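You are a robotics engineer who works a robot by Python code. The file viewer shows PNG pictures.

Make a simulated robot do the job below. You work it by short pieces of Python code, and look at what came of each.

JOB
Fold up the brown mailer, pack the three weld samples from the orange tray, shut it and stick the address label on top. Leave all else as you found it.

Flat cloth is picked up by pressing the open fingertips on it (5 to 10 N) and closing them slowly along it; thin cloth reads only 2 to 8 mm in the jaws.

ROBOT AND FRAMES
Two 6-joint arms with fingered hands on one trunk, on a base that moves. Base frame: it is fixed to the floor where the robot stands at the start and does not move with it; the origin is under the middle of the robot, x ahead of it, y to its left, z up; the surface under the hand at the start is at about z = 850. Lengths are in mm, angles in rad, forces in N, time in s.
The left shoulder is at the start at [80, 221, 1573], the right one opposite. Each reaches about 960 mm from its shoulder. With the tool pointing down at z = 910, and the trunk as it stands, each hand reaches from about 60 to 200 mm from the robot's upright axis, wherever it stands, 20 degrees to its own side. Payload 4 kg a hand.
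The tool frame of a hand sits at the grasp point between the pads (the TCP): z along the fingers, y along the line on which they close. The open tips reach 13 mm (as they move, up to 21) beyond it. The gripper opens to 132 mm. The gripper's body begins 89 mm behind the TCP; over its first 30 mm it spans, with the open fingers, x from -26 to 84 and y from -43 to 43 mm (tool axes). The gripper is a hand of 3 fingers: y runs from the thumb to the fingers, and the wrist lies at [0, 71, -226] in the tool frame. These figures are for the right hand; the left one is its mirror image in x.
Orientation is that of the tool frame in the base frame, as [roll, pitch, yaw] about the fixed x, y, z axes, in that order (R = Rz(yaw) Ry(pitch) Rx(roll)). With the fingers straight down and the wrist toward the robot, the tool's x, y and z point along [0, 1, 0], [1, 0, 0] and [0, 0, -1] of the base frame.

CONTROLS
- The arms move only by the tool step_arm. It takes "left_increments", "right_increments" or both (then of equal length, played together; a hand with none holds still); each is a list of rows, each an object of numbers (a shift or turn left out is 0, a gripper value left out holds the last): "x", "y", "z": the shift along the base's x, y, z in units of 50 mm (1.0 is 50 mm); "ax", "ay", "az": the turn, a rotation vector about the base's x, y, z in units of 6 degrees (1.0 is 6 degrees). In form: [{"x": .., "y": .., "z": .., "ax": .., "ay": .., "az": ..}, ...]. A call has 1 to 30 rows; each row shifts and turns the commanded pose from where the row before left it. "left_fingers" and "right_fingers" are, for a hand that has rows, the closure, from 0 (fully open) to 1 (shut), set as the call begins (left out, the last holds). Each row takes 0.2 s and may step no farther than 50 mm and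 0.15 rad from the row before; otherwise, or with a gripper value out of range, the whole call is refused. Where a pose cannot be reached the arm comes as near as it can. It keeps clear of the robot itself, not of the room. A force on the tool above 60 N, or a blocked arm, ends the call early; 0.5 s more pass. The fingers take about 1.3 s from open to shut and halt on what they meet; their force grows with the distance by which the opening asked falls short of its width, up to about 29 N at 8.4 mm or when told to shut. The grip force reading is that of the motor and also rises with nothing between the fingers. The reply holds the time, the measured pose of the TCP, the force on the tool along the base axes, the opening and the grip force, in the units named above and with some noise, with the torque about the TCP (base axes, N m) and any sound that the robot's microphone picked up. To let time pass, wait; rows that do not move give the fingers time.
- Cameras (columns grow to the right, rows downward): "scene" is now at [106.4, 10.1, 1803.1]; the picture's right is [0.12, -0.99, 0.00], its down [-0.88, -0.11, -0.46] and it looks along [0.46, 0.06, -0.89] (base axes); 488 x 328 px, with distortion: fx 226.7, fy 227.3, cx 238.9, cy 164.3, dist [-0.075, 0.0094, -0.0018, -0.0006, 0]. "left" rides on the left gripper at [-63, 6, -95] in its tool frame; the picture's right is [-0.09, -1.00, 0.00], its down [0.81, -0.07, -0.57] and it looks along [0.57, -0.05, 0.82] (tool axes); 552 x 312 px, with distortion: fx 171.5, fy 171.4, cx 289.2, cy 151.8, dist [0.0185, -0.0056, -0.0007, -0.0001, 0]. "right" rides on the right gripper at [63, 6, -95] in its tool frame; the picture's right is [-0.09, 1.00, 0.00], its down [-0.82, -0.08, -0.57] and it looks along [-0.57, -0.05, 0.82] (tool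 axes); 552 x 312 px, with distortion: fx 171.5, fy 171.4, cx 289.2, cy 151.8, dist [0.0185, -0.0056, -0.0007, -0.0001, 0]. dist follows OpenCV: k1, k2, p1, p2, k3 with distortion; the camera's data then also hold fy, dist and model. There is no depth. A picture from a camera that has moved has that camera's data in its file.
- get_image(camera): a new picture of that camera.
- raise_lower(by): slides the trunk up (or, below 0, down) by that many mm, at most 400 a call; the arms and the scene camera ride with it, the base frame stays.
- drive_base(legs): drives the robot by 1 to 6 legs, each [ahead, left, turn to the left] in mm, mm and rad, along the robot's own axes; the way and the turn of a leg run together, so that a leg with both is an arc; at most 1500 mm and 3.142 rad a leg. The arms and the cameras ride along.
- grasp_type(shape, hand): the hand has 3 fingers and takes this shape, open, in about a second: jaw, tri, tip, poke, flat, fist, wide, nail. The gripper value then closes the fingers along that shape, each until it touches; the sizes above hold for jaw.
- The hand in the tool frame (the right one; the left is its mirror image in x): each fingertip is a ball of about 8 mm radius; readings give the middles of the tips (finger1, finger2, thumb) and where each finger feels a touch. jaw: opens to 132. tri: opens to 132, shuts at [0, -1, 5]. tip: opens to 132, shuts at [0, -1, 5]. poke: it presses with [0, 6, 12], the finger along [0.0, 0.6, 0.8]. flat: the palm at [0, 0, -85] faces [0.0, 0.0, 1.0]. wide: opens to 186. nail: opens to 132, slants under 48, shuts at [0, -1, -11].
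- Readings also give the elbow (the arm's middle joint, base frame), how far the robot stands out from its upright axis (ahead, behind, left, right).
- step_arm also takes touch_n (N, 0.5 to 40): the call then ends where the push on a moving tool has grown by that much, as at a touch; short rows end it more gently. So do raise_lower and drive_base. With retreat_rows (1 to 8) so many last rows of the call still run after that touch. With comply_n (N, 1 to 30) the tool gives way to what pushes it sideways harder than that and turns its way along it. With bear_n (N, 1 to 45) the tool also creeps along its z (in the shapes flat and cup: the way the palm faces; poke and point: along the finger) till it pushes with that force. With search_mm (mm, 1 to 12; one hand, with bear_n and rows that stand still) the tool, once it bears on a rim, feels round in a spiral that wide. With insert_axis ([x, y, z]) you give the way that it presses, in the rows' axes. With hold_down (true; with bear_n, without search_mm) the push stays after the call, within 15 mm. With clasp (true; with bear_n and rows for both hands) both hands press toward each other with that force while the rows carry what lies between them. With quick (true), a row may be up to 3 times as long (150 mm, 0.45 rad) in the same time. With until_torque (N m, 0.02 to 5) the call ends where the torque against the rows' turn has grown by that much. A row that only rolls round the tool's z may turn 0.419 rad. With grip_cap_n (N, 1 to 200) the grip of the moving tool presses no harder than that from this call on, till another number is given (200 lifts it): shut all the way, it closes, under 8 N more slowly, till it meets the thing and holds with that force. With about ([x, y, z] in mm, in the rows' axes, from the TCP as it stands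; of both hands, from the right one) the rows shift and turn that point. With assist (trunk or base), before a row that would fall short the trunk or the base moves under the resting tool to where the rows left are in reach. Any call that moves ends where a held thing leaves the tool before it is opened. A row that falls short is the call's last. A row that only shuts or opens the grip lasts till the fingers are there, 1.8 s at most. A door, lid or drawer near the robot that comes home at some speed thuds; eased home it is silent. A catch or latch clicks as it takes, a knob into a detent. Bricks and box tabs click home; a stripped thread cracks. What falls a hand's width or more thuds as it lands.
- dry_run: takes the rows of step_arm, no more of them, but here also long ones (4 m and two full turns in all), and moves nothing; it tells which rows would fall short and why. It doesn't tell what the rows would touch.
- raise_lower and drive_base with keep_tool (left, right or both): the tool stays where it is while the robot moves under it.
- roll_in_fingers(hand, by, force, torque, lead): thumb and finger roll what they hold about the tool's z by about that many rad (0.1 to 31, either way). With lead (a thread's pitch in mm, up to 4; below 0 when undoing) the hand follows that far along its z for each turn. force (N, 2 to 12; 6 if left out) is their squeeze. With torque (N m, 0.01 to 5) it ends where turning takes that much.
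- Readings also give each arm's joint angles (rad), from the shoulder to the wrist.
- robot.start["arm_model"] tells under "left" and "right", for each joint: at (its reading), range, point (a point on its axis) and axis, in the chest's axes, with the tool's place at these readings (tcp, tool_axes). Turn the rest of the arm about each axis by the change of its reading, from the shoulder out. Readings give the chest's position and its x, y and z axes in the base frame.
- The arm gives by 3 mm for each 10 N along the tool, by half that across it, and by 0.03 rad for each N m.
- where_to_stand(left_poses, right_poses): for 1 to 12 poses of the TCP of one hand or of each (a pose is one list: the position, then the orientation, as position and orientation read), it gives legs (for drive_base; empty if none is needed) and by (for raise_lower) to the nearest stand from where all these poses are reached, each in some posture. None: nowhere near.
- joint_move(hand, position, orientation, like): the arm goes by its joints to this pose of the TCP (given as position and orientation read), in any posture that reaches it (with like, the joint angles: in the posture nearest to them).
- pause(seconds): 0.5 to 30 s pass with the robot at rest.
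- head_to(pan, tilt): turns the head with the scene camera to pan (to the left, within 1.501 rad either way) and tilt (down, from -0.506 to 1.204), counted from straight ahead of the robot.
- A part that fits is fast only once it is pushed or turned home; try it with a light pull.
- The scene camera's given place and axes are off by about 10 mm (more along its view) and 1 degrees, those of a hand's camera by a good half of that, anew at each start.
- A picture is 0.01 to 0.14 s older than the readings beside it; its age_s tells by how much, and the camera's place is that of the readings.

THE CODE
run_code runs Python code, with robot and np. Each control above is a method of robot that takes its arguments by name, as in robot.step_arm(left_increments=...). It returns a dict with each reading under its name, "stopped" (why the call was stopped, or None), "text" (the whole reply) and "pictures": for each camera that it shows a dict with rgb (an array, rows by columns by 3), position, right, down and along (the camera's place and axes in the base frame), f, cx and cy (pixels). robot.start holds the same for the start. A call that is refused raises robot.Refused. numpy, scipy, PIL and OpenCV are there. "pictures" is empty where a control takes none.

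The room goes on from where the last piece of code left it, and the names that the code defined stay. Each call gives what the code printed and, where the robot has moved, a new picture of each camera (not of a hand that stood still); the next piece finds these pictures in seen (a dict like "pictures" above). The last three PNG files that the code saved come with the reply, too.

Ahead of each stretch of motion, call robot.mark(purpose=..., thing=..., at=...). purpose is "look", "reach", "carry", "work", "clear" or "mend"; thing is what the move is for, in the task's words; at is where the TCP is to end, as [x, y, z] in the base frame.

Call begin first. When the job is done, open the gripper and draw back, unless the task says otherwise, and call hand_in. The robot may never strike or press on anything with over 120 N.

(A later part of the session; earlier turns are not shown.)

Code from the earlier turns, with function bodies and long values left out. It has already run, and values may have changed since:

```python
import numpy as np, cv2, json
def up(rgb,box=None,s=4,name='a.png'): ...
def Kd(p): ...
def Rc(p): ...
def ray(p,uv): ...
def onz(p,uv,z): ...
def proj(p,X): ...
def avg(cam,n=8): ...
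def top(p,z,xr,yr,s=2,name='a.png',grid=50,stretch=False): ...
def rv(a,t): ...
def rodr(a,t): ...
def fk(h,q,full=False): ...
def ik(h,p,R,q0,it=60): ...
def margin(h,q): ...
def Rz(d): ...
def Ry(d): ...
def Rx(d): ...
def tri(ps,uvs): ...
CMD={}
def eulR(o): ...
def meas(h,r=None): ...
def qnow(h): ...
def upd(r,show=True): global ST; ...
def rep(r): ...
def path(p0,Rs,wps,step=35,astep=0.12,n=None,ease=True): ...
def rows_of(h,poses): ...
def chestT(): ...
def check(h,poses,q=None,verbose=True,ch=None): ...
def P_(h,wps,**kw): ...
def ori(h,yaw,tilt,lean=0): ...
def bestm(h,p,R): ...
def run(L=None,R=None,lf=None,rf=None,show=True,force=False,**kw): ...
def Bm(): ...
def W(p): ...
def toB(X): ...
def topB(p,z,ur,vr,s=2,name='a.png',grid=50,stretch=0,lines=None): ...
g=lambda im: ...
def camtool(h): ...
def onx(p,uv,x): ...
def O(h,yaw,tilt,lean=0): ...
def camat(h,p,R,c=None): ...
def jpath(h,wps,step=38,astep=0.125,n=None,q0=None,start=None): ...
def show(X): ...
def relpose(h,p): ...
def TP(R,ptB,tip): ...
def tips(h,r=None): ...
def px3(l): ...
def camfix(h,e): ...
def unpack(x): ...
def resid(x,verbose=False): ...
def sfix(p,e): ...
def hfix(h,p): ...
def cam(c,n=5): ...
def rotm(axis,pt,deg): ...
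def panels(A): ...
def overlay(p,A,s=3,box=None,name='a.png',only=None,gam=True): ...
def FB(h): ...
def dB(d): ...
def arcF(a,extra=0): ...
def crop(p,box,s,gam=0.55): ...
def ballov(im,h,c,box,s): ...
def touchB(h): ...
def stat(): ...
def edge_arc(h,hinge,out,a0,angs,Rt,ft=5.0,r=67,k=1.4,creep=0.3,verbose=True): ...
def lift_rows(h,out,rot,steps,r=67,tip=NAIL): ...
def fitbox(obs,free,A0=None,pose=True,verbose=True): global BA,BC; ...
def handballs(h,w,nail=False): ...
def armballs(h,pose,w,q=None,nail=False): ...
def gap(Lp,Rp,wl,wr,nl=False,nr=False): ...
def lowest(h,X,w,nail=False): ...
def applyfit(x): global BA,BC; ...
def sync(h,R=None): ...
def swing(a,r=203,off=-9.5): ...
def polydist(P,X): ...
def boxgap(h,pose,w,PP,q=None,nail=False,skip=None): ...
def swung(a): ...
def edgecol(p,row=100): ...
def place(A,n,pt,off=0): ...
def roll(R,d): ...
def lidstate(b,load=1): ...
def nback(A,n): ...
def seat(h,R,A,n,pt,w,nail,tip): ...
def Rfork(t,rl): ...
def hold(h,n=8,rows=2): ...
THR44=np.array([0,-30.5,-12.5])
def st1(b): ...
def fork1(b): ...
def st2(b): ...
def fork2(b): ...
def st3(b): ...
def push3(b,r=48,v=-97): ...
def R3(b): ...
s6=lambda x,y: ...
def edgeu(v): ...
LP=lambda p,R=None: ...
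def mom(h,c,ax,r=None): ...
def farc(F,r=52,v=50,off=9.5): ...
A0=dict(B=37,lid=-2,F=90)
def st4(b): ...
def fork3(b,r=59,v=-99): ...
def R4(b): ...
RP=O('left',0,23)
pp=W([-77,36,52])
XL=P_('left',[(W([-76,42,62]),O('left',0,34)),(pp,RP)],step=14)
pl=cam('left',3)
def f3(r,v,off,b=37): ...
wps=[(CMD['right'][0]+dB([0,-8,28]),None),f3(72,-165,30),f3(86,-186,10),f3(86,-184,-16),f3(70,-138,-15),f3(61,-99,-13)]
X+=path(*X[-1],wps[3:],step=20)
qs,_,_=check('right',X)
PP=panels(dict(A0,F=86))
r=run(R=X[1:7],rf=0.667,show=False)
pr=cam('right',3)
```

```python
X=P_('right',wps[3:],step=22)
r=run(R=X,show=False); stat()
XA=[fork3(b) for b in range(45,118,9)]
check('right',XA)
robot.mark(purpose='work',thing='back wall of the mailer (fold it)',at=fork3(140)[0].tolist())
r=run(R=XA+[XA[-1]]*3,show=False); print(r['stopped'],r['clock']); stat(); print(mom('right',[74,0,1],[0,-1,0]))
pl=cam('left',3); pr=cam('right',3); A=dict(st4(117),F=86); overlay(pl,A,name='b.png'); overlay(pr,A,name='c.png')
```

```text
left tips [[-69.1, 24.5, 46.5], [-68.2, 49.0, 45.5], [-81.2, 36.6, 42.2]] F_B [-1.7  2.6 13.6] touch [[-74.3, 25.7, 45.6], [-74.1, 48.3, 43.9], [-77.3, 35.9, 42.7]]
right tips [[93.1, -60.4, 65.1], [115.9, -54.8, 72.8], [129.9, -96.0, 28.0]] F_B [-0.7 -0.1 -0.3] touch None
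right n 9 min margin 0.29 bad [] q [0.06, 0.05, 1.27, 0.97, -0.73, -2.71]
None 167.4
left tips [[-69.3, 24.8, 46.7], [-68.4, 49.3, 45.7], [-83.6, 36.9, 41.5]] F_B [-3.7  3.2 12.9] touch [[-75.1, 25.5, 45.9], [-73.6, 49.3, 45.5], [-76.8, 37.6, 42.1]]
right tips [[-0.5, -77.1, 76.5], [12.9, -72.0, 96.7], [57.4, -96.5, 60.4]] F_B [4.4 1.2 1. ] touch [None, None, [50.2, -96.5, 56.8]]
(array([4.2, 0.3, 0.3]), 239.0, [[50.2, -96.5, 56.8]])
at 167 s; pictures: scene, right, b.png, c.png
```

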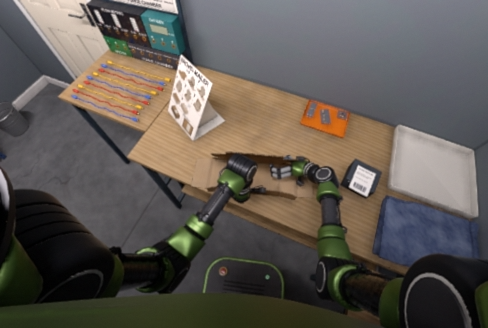

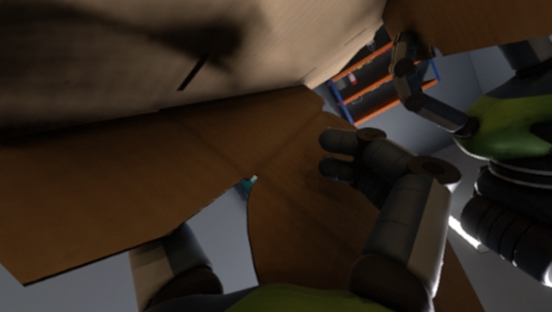

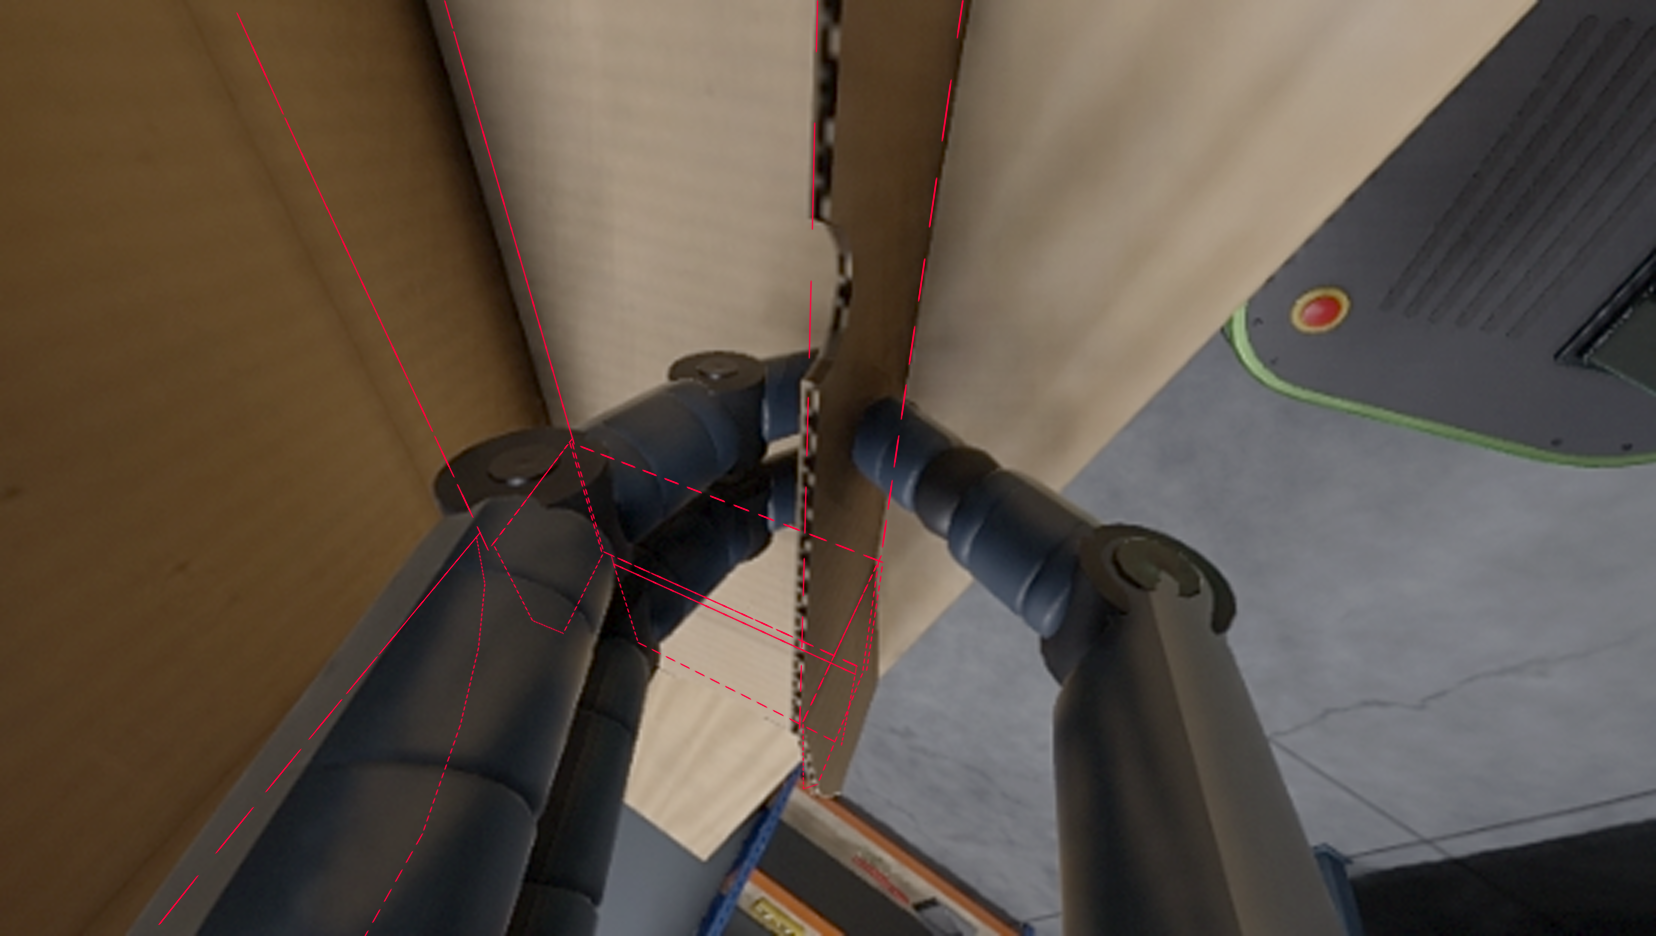

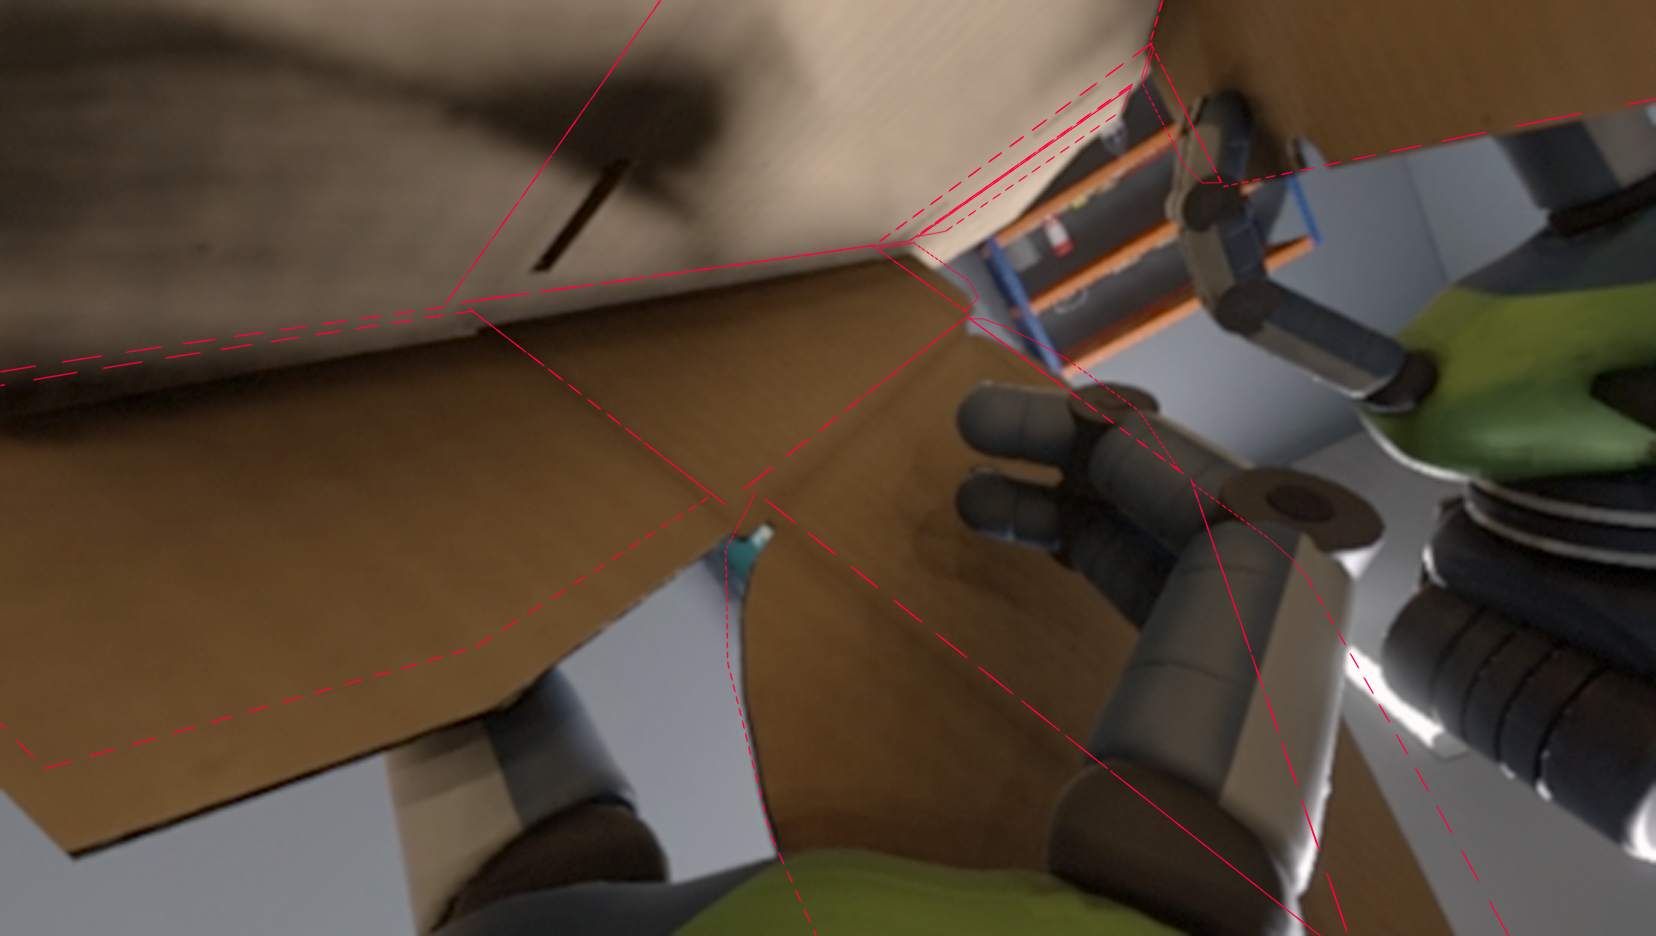

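```python
XA=[fork3(b,rr) for b,rr in((124,57),(131,56),(137,55))]
r=run(R=XA+[XA[-1]]*3,show=False); print(r['stopped'],r['clock']); stat(); print(mom('right',[74,0,1],[0,-1,0]))
pl=cam('left',3); pr=cam('right',3); A=dict(st4(137),F=86); overlay(pl,A,name='b.png'); overlay(pr,A,name='c.png')
```

```text
None 168.7
left tips [[-70.6, 25.0, 44.7], [-68.6, 49.2, 45.7], [-83.9, 36.9, 41.5]] F_B [-3.   5.  14.9] touch [[-75.4, 25.7, 45.3], [-74.0, 48.9, 44.8], [-76.6, 36.6, 40.4]]
right tips [[-15.1, -78.0, 64.7], [-1.8, -72.9, 84.9], [42.9, -97.4, 48.8]] F_B [ 6.9 -3.2  2.6] touch [None, None, [36.9, -96.6, 43.9]]
(array([ 6.1, -2.8,  1.8]), 327.0, [[36.9, -96.6, 43.9]])
at 169 s; pictures: scene, right, b.png, c.png
```

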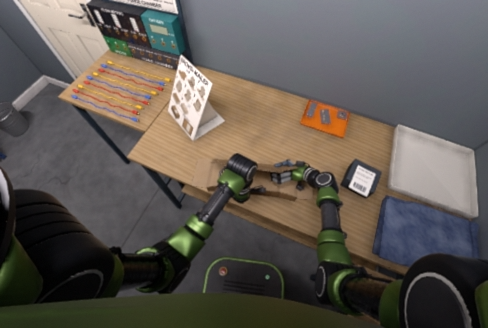

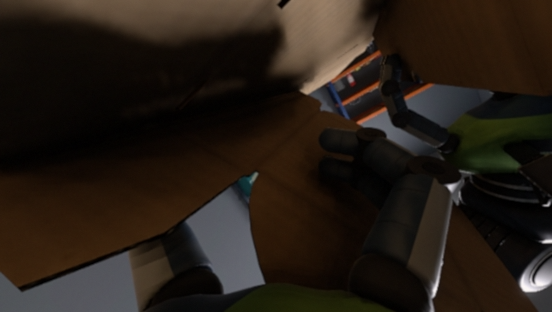

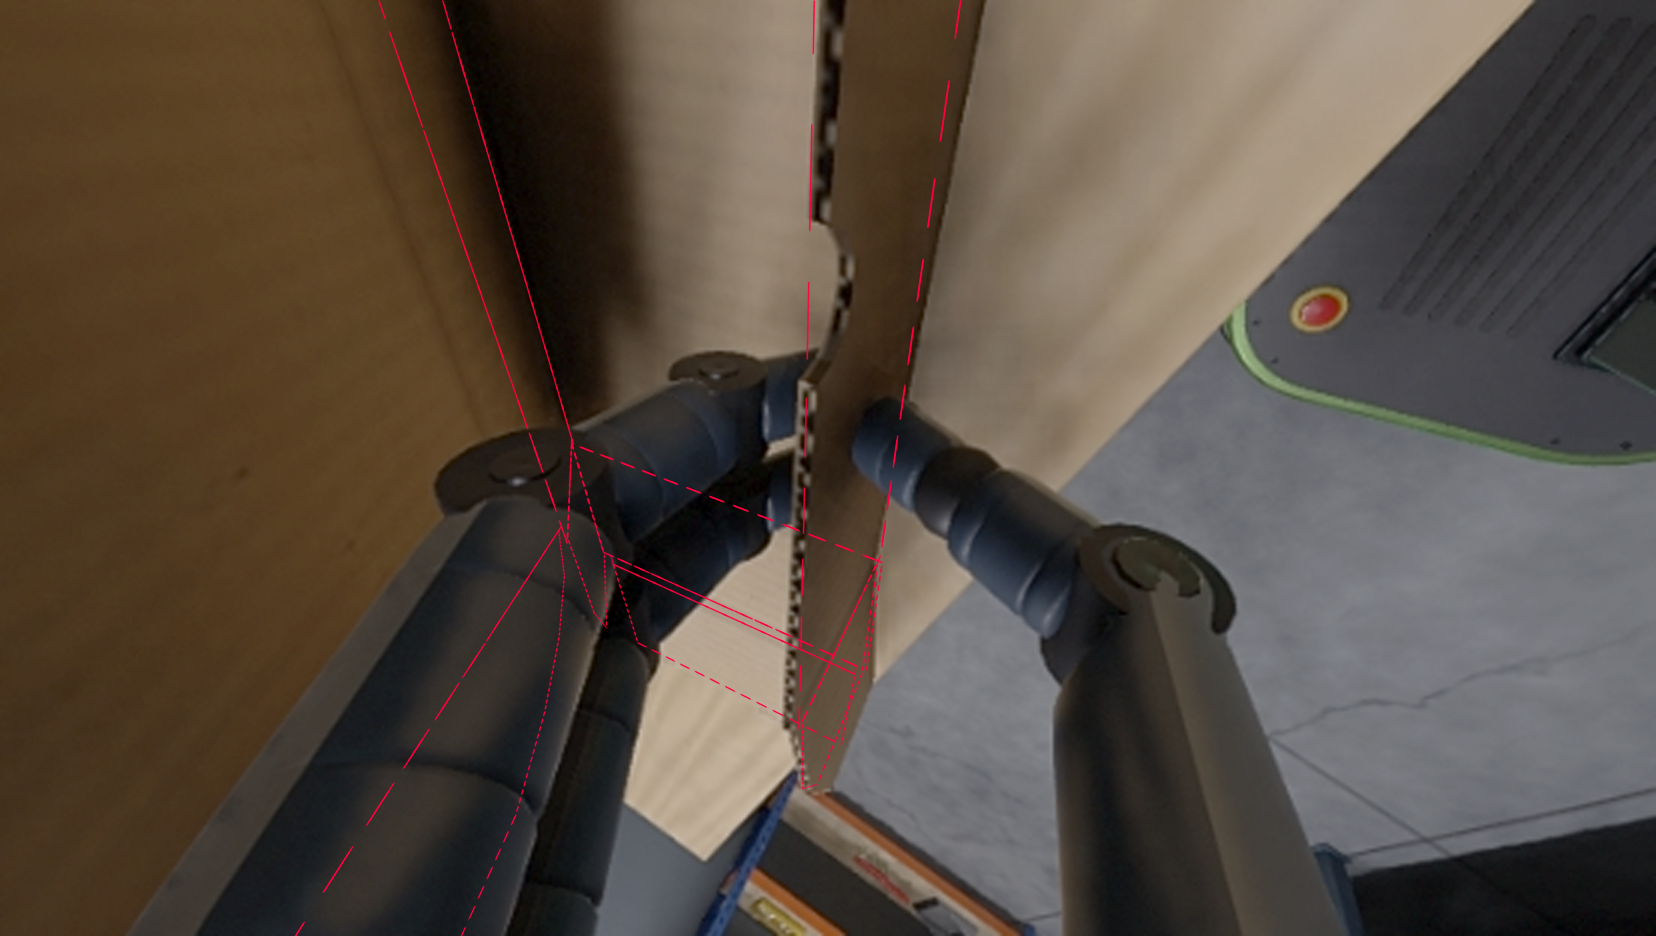

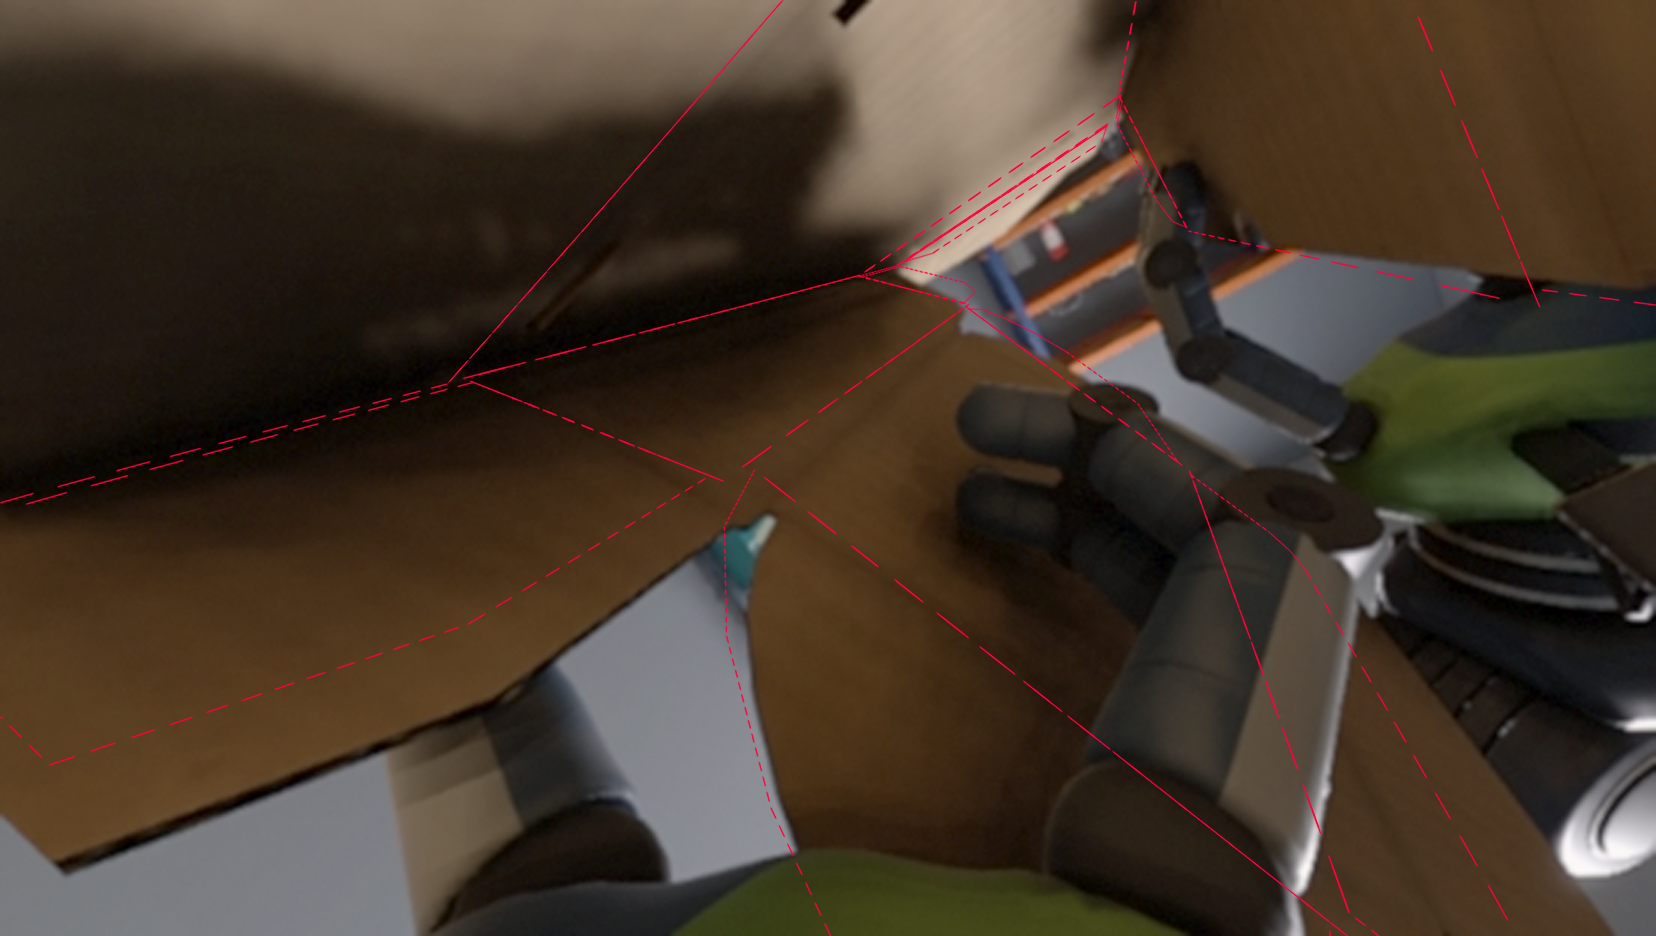

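```python
obs=[(pr,'lid',(142,-104.5),(775,517)),(pr,'lid',(142,104.5),(962,328)),(pr,'BR',(124,-182),(66,871)),(pr,'BR',(137,-156),(490,703)),(pr,'base',(54,-109.3),(535,330)),(pr,'base',(24,-109.3),(615,245)),(pr,'base',(-24,-109.3),(843,18)),
(pr,'F',((-141,-100),(-141,100)),(1400,265)),(pl,'lid',((142,-100),(142,100)),(335,50)),(pl,'lid',((142,-100),(142,100)),(470,400)),(pl,'F',((-141,-100),(-141,100)),(814,100)),(pl,'F',((-141,-100),(-141,100)),(789,650)),(pl,'F',((-75,-100),(-75,100)),(978,5))]
x=fitbox(obs,['F','B','BR'],dict(F=86,B=130))
```

```text
shift [-4.6 -1.3 -2.2] {'F': 89.0, 'B': 124.5, 'BR': -2.9} res [-5.5 -3.2 -1.7  0.6  1.2 -0.9  1.1 -0.9 -3.2 -2.8 -0.9 -3.8 -3.4 -3.6
 -0.5 -0.9 -1.   0.2 -0.7  0.8]
at 169 s; pictures: none, as the robot has not moved
```

```python
X=P_('right',[(CMD['right'][0]+dB([-2,-2,-12]),None)],step=5)
r=run(R=X+[X[-1]]*3,show=False); print(r['stopped'],r['clock']); stat(); print(mom('right',[70,0,1],[0,-1,0]))
pl=cam('left',3); pr=cam('right',3); A=dict(st4(137),F=88); overlay(pl,A,name='b.png'); overlay(pr,A,name='c.png')
```

```text
None 170.6
left tips [[-70.3, 23.9, 44.5], [-68.3, 48.1, 45.5], [-83.6, 35.8, 41.3]] F_B [-3.1  2.8 13.9] touch [[-74.8, 24.7, 44.9], [-73.4, 47.6, 44.3], [-76.9, 36.5, 41.6]]
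right tips [[-16.6, -79.6, 57.2], [-3.6, -74.3, 77.5], [41.2, -98.0, 41.5]] F_B [ 3.7 -0.6 11.5] touch [None, None, [36.6, -97.6, 37.5]]
(array([ 4.7, -0.7, 11.8]), 564.0, [[36.6, -97.6, 37.5]])
at 171 s; pictures: scene, right, b.png, c.png
```

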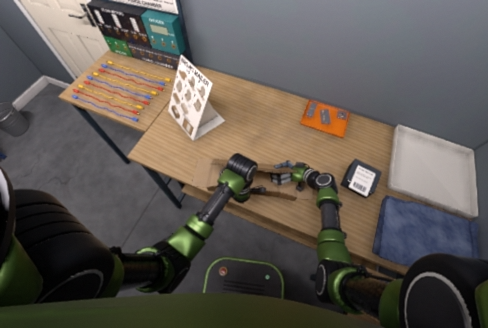

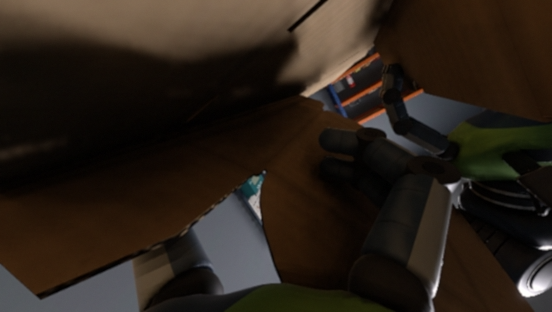

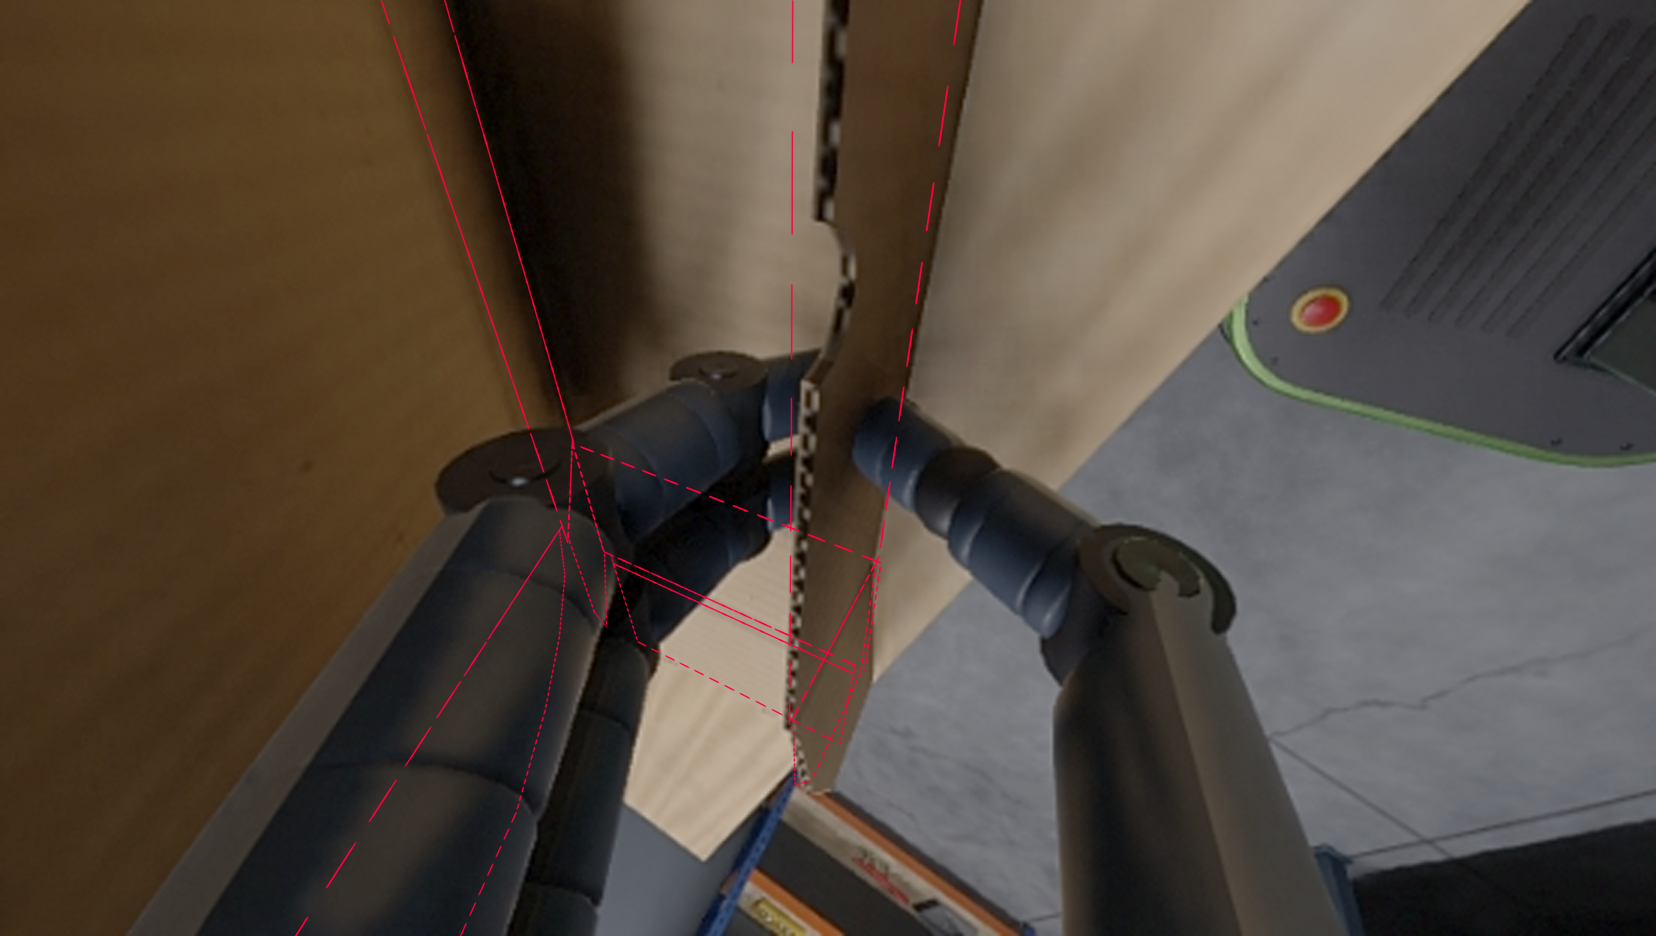

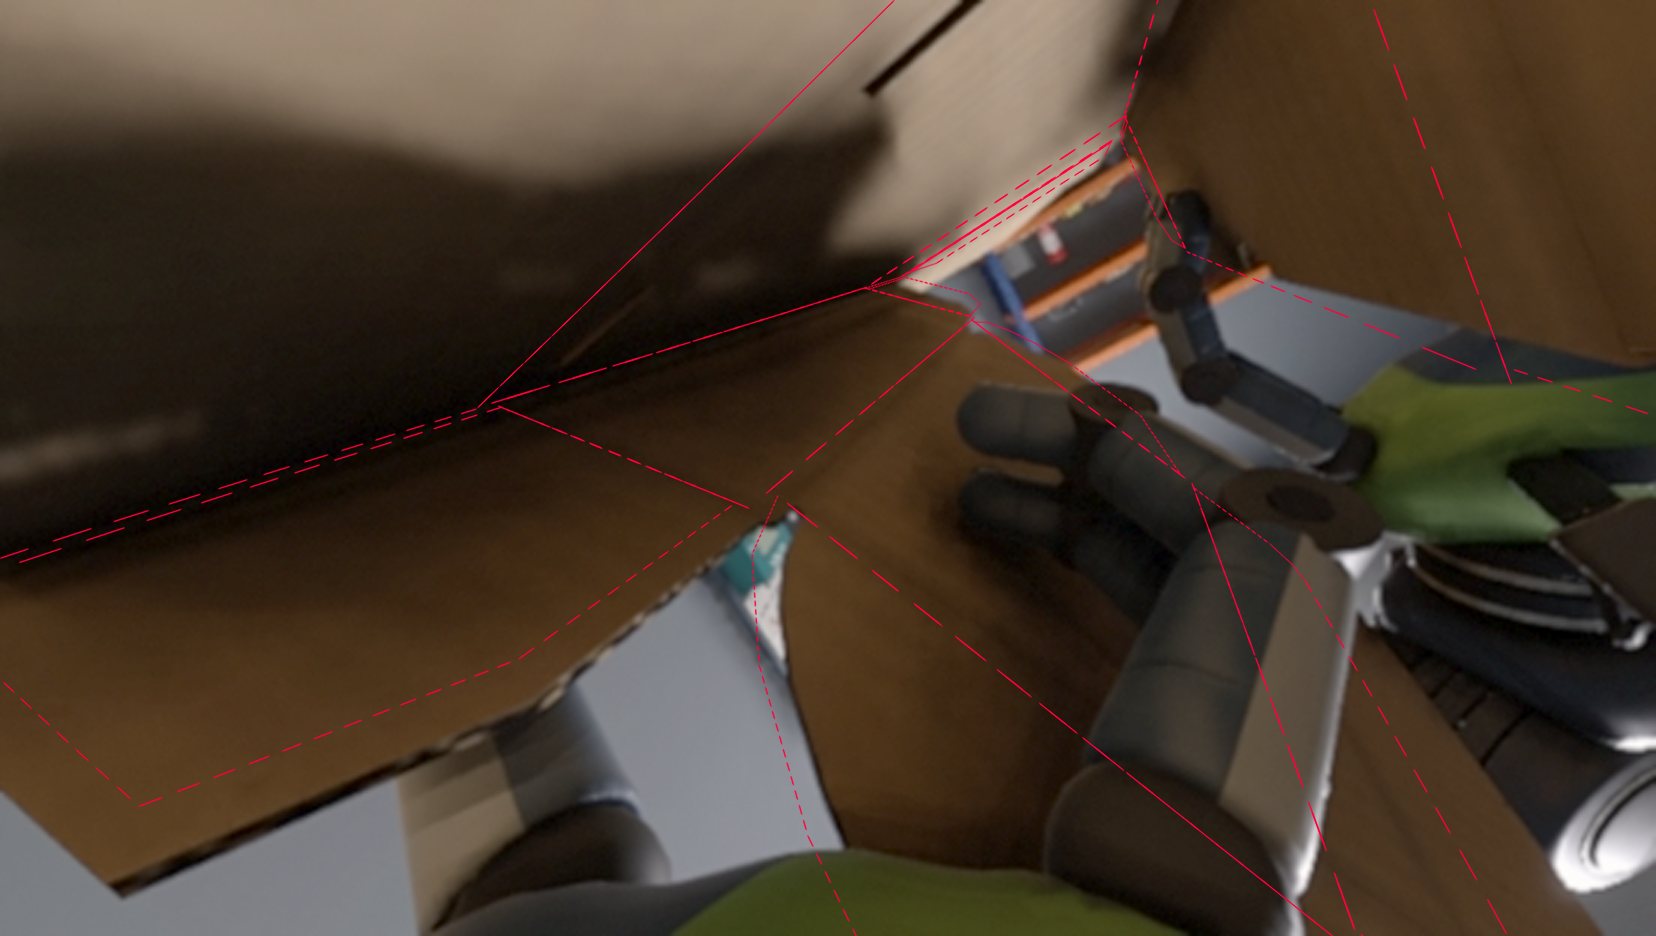

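```python
obs=[(pr,'lid',(142,-104.5),(793,510)),(pr,'BR',(124,-182),(122,893)),(pr,'BR',(137,-156),(535,712)),(pr,'base',(54,-109.3),(562,363)),(pr,'base',(24,-109.3),(650,290)),(pr,'base',(-24,-109.3),(868,93)),
(pr,'F',((-141,-100),(-141,100)),(1450,322)),(pl,'lid',((142,-100),(142,100)),(365,50)),(pl,'lid',((142,-100),(142,100)),(512,400)),(pl,'F',((-141,-100),(-141,100)),(824,100)),(pl,'F',((-141,-100),(-141,100)),(792,650)),(pl,'F',((-75,-100),(-75,100)),(978,5))]
x=fitbox(obs,['F','B','BR'],dict(F=86,B=130))
ps=cam('scene'); overlay(ps,None,s=6,box=(170,100,360,240),name='a.png')
```

```text
shift [-3.7 -2.1 -1.9] {'F': 87.3, 'B': 130.7, 'BR': -2.9} res [-3.2 -0.5  1.8 -1.  -0.4 -1.5 -3.8 -2.5 -3.5 -4.5 -2.5 -5.3 -1.4  1.7
 -3.2 -0.5 -0.4 -0.5]
at 171 s; pictures: a.png
```

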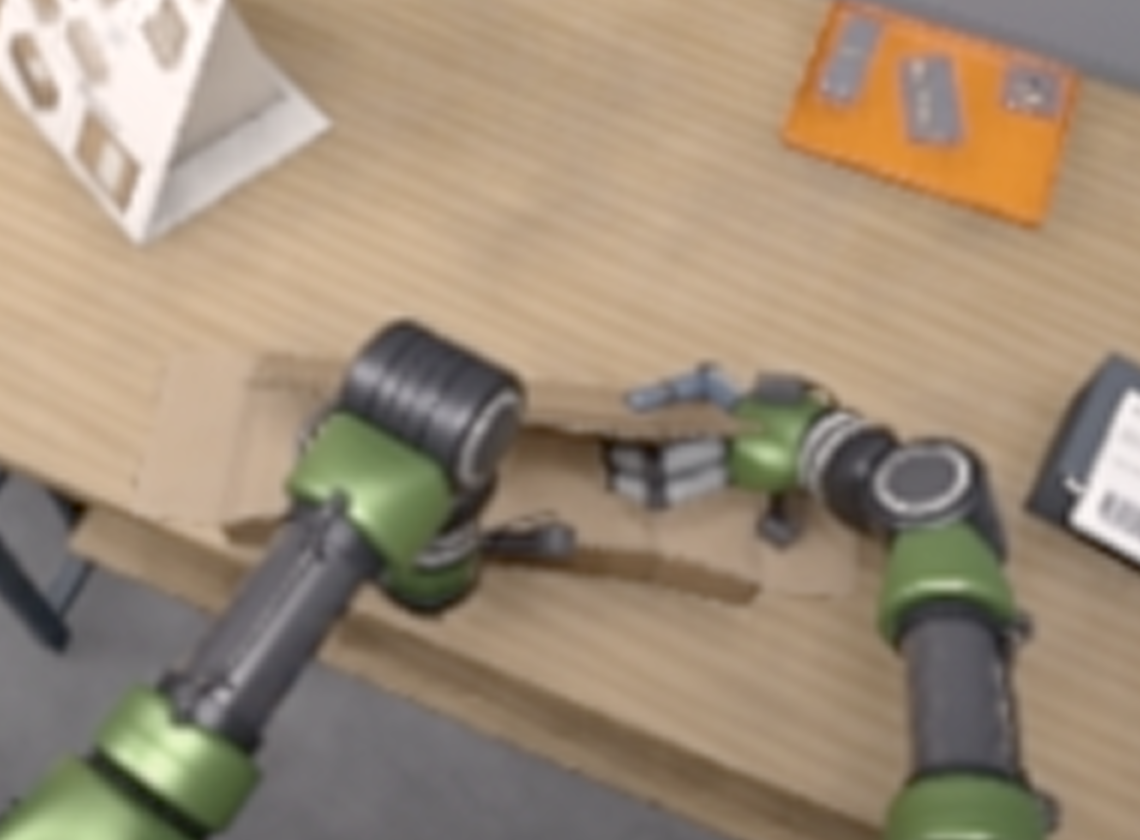

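```python
X=P_('right',[(CMD['right'][0]+dB([-2,0,-5]),None)],step=3)
r=run(R=X+[X[-1]]*3,show=False); print(r['stopped'],r['clock']); stat(); print(mom('right',[68,0,1],[0,-1,0]))
r=upd(robot.pause(seconds=3),False); stat(); print(mom('right',[68,0,1],[0,-1,0]))
pl=cam('left',3); pr=cam('right',3); A=dict(st4(137),F=88); overlay(pl,A,name='b.png'); overlay(pr,A,name='c.png')
```

```text
None 171.7
left tips [[-70.5, 23.9, 44.4], [-68.6, 48.1, 45.4], [-83.8, 35.8, 41.2]] F_B [-3.7  2.7 13.2] touch [[-75.1, 25.3, 45.9], [-74.2, 48.3, 44.7], [-76.3, 35.6, 40.6]]
right tips [[-18.3, -80.4, 54.0], [-5.3, -75.1, 74.4], [39.6, -100.2, 38.0]] F_B [ 5.6  0.5 17. ] touch [None, None, [37.3, -98.3, 32.2]]
(array([ 5.1,  0.1, 16.4]), 662.0, [[37.3, -98.3, 32.2]])
left tips [[-70.5, 23.9, 44.4], [-68.6, 48.1, 45.4], [-83.8, 35.8, 41.2]] F_B [-3.3  3.1 12.9] touch [[-75.3, 25.1, 45.1], [-73.5, 48.1, 44.7], [-76.7, 36.0, 41.8]]
right tips [[-16.9, -79.8, 54.3], [-3.9, -74.5, 74.6], [40.2, -98.9, 39.2]] F_B [ 5.1 -1.6 14.8] touch [None, [1.8, -75.0, 78.0], [38.3, -94.0, 32.3]]
(array([ 5.7,  0.6, 15.8]), 646.0, [[1.8, -75.0, 78.0], [38.3, -94.0, 32.3]])
at 175 s; pictures: scene, right, b.png, c.png
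```

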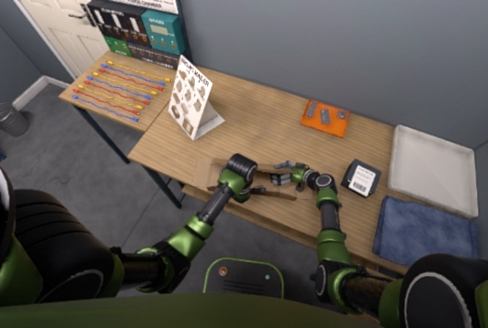

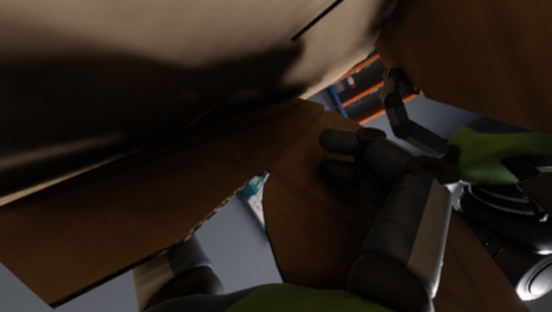

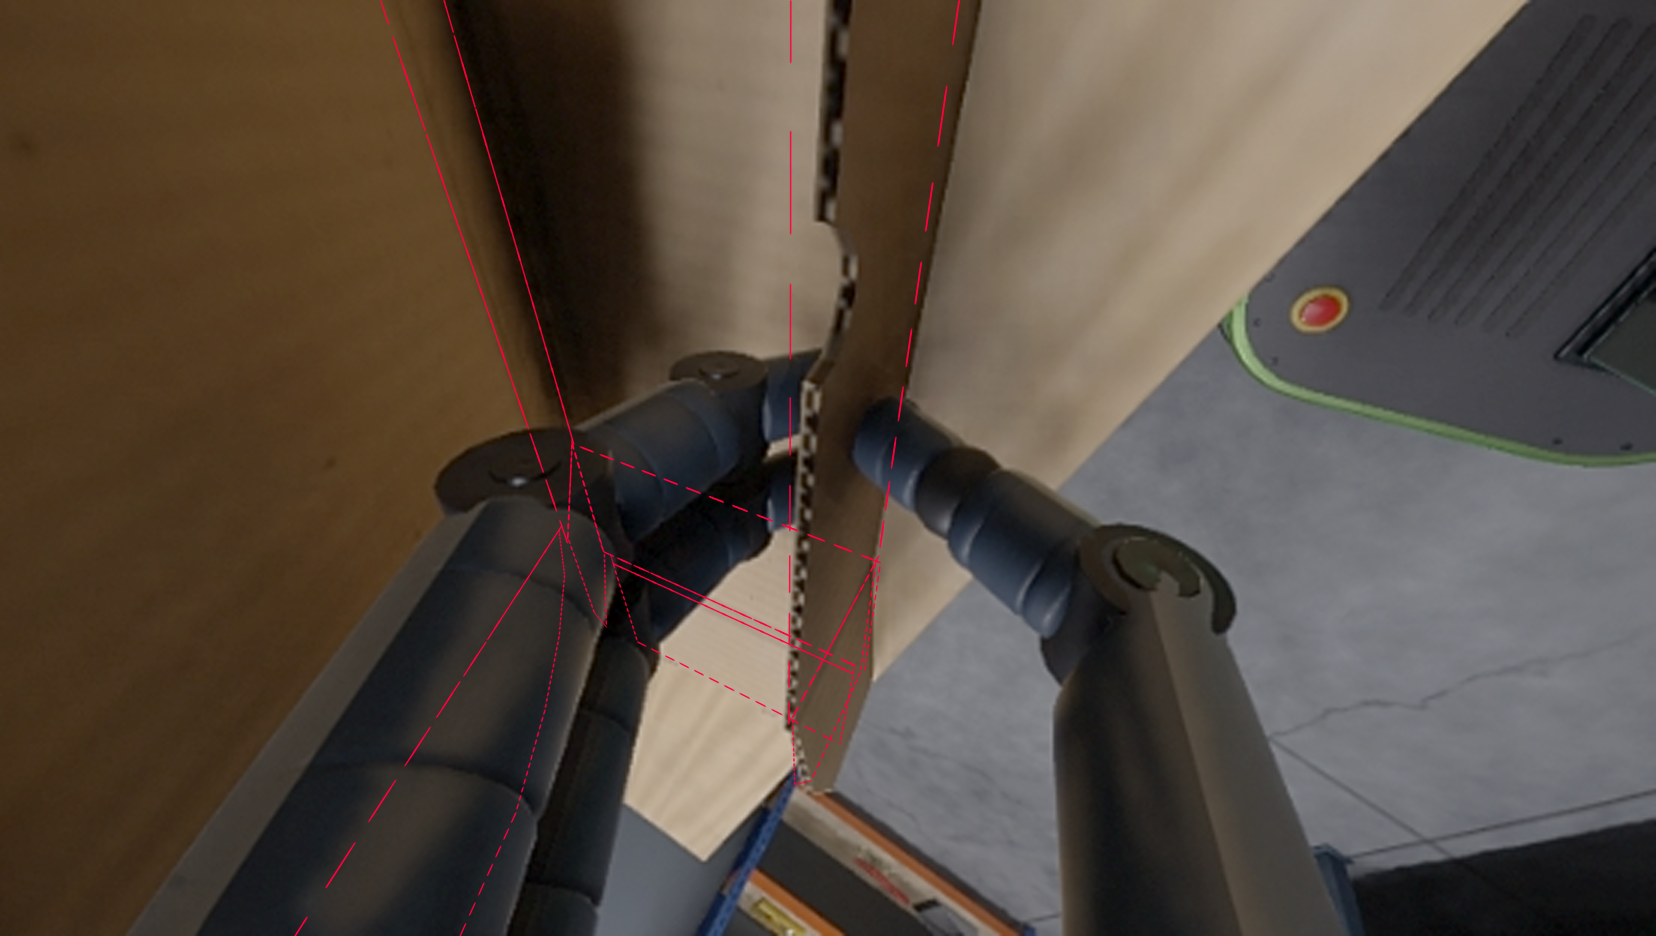

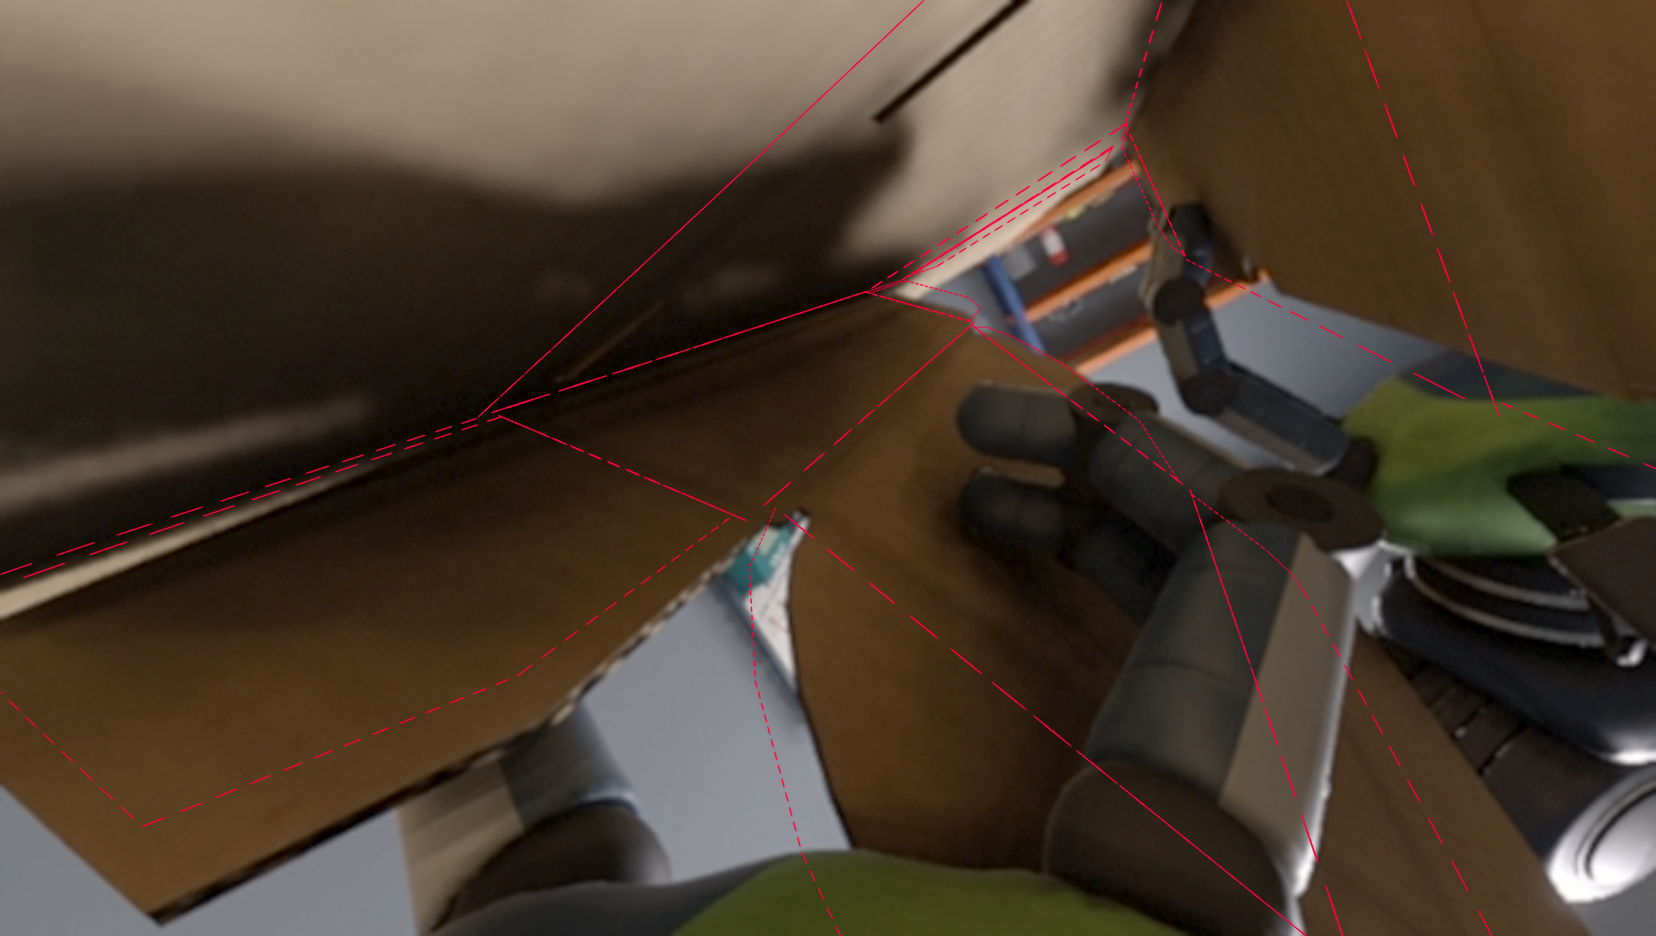

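```python
applyfit(np.array([-3.5,-1,-1.9]))
robot.mark(purpose='work',thing='back wall of the mailer (ease it back)',at=fork3(85,56)[0].tolist())
for seq in ([(130,48),(122,50),(113,52),(104,54)],[(96,55),(88,56)],[(80,57),(72,58)]):
    XA=[fork3(b,rr) for b,rr in seq]
    r=run(R=XA+[XA[-1]]*4,show=False); m=mom('right',[74,0,1],[0,-1,0]); print(r['clock'],seq[-1],m,tips('right')[2].round(1))
    if m[1] is None: break
pl=cam('left',3); pr=cam('right',3); A=dict(B=seq[-1][0],F=88); overlay(pl,A,name='b.png'); overlay(pr,A,name='c.png')
```

```text
176.5 (104, 54) (array([ 1. , -2.7, -0.5]), 49.0, [[64.6, -96.2, 53.2]]) [ 70.6 -95.9  56.7]
177.8 (88, 56) (array([ 0.4, -1.9, -0.4]), 21.0, [[78.0, -96.4, 54.2]]) [ 84.8 -95.8  57.5]
179.8 (72, 58) (array([ 1. , -0.1, -0.2]), 55.0, [[94.9, -97.4, 51.4]]) [102.3 -96.4  53.1]
at 180 s; pictures: scene, right, b.png, c.png
```

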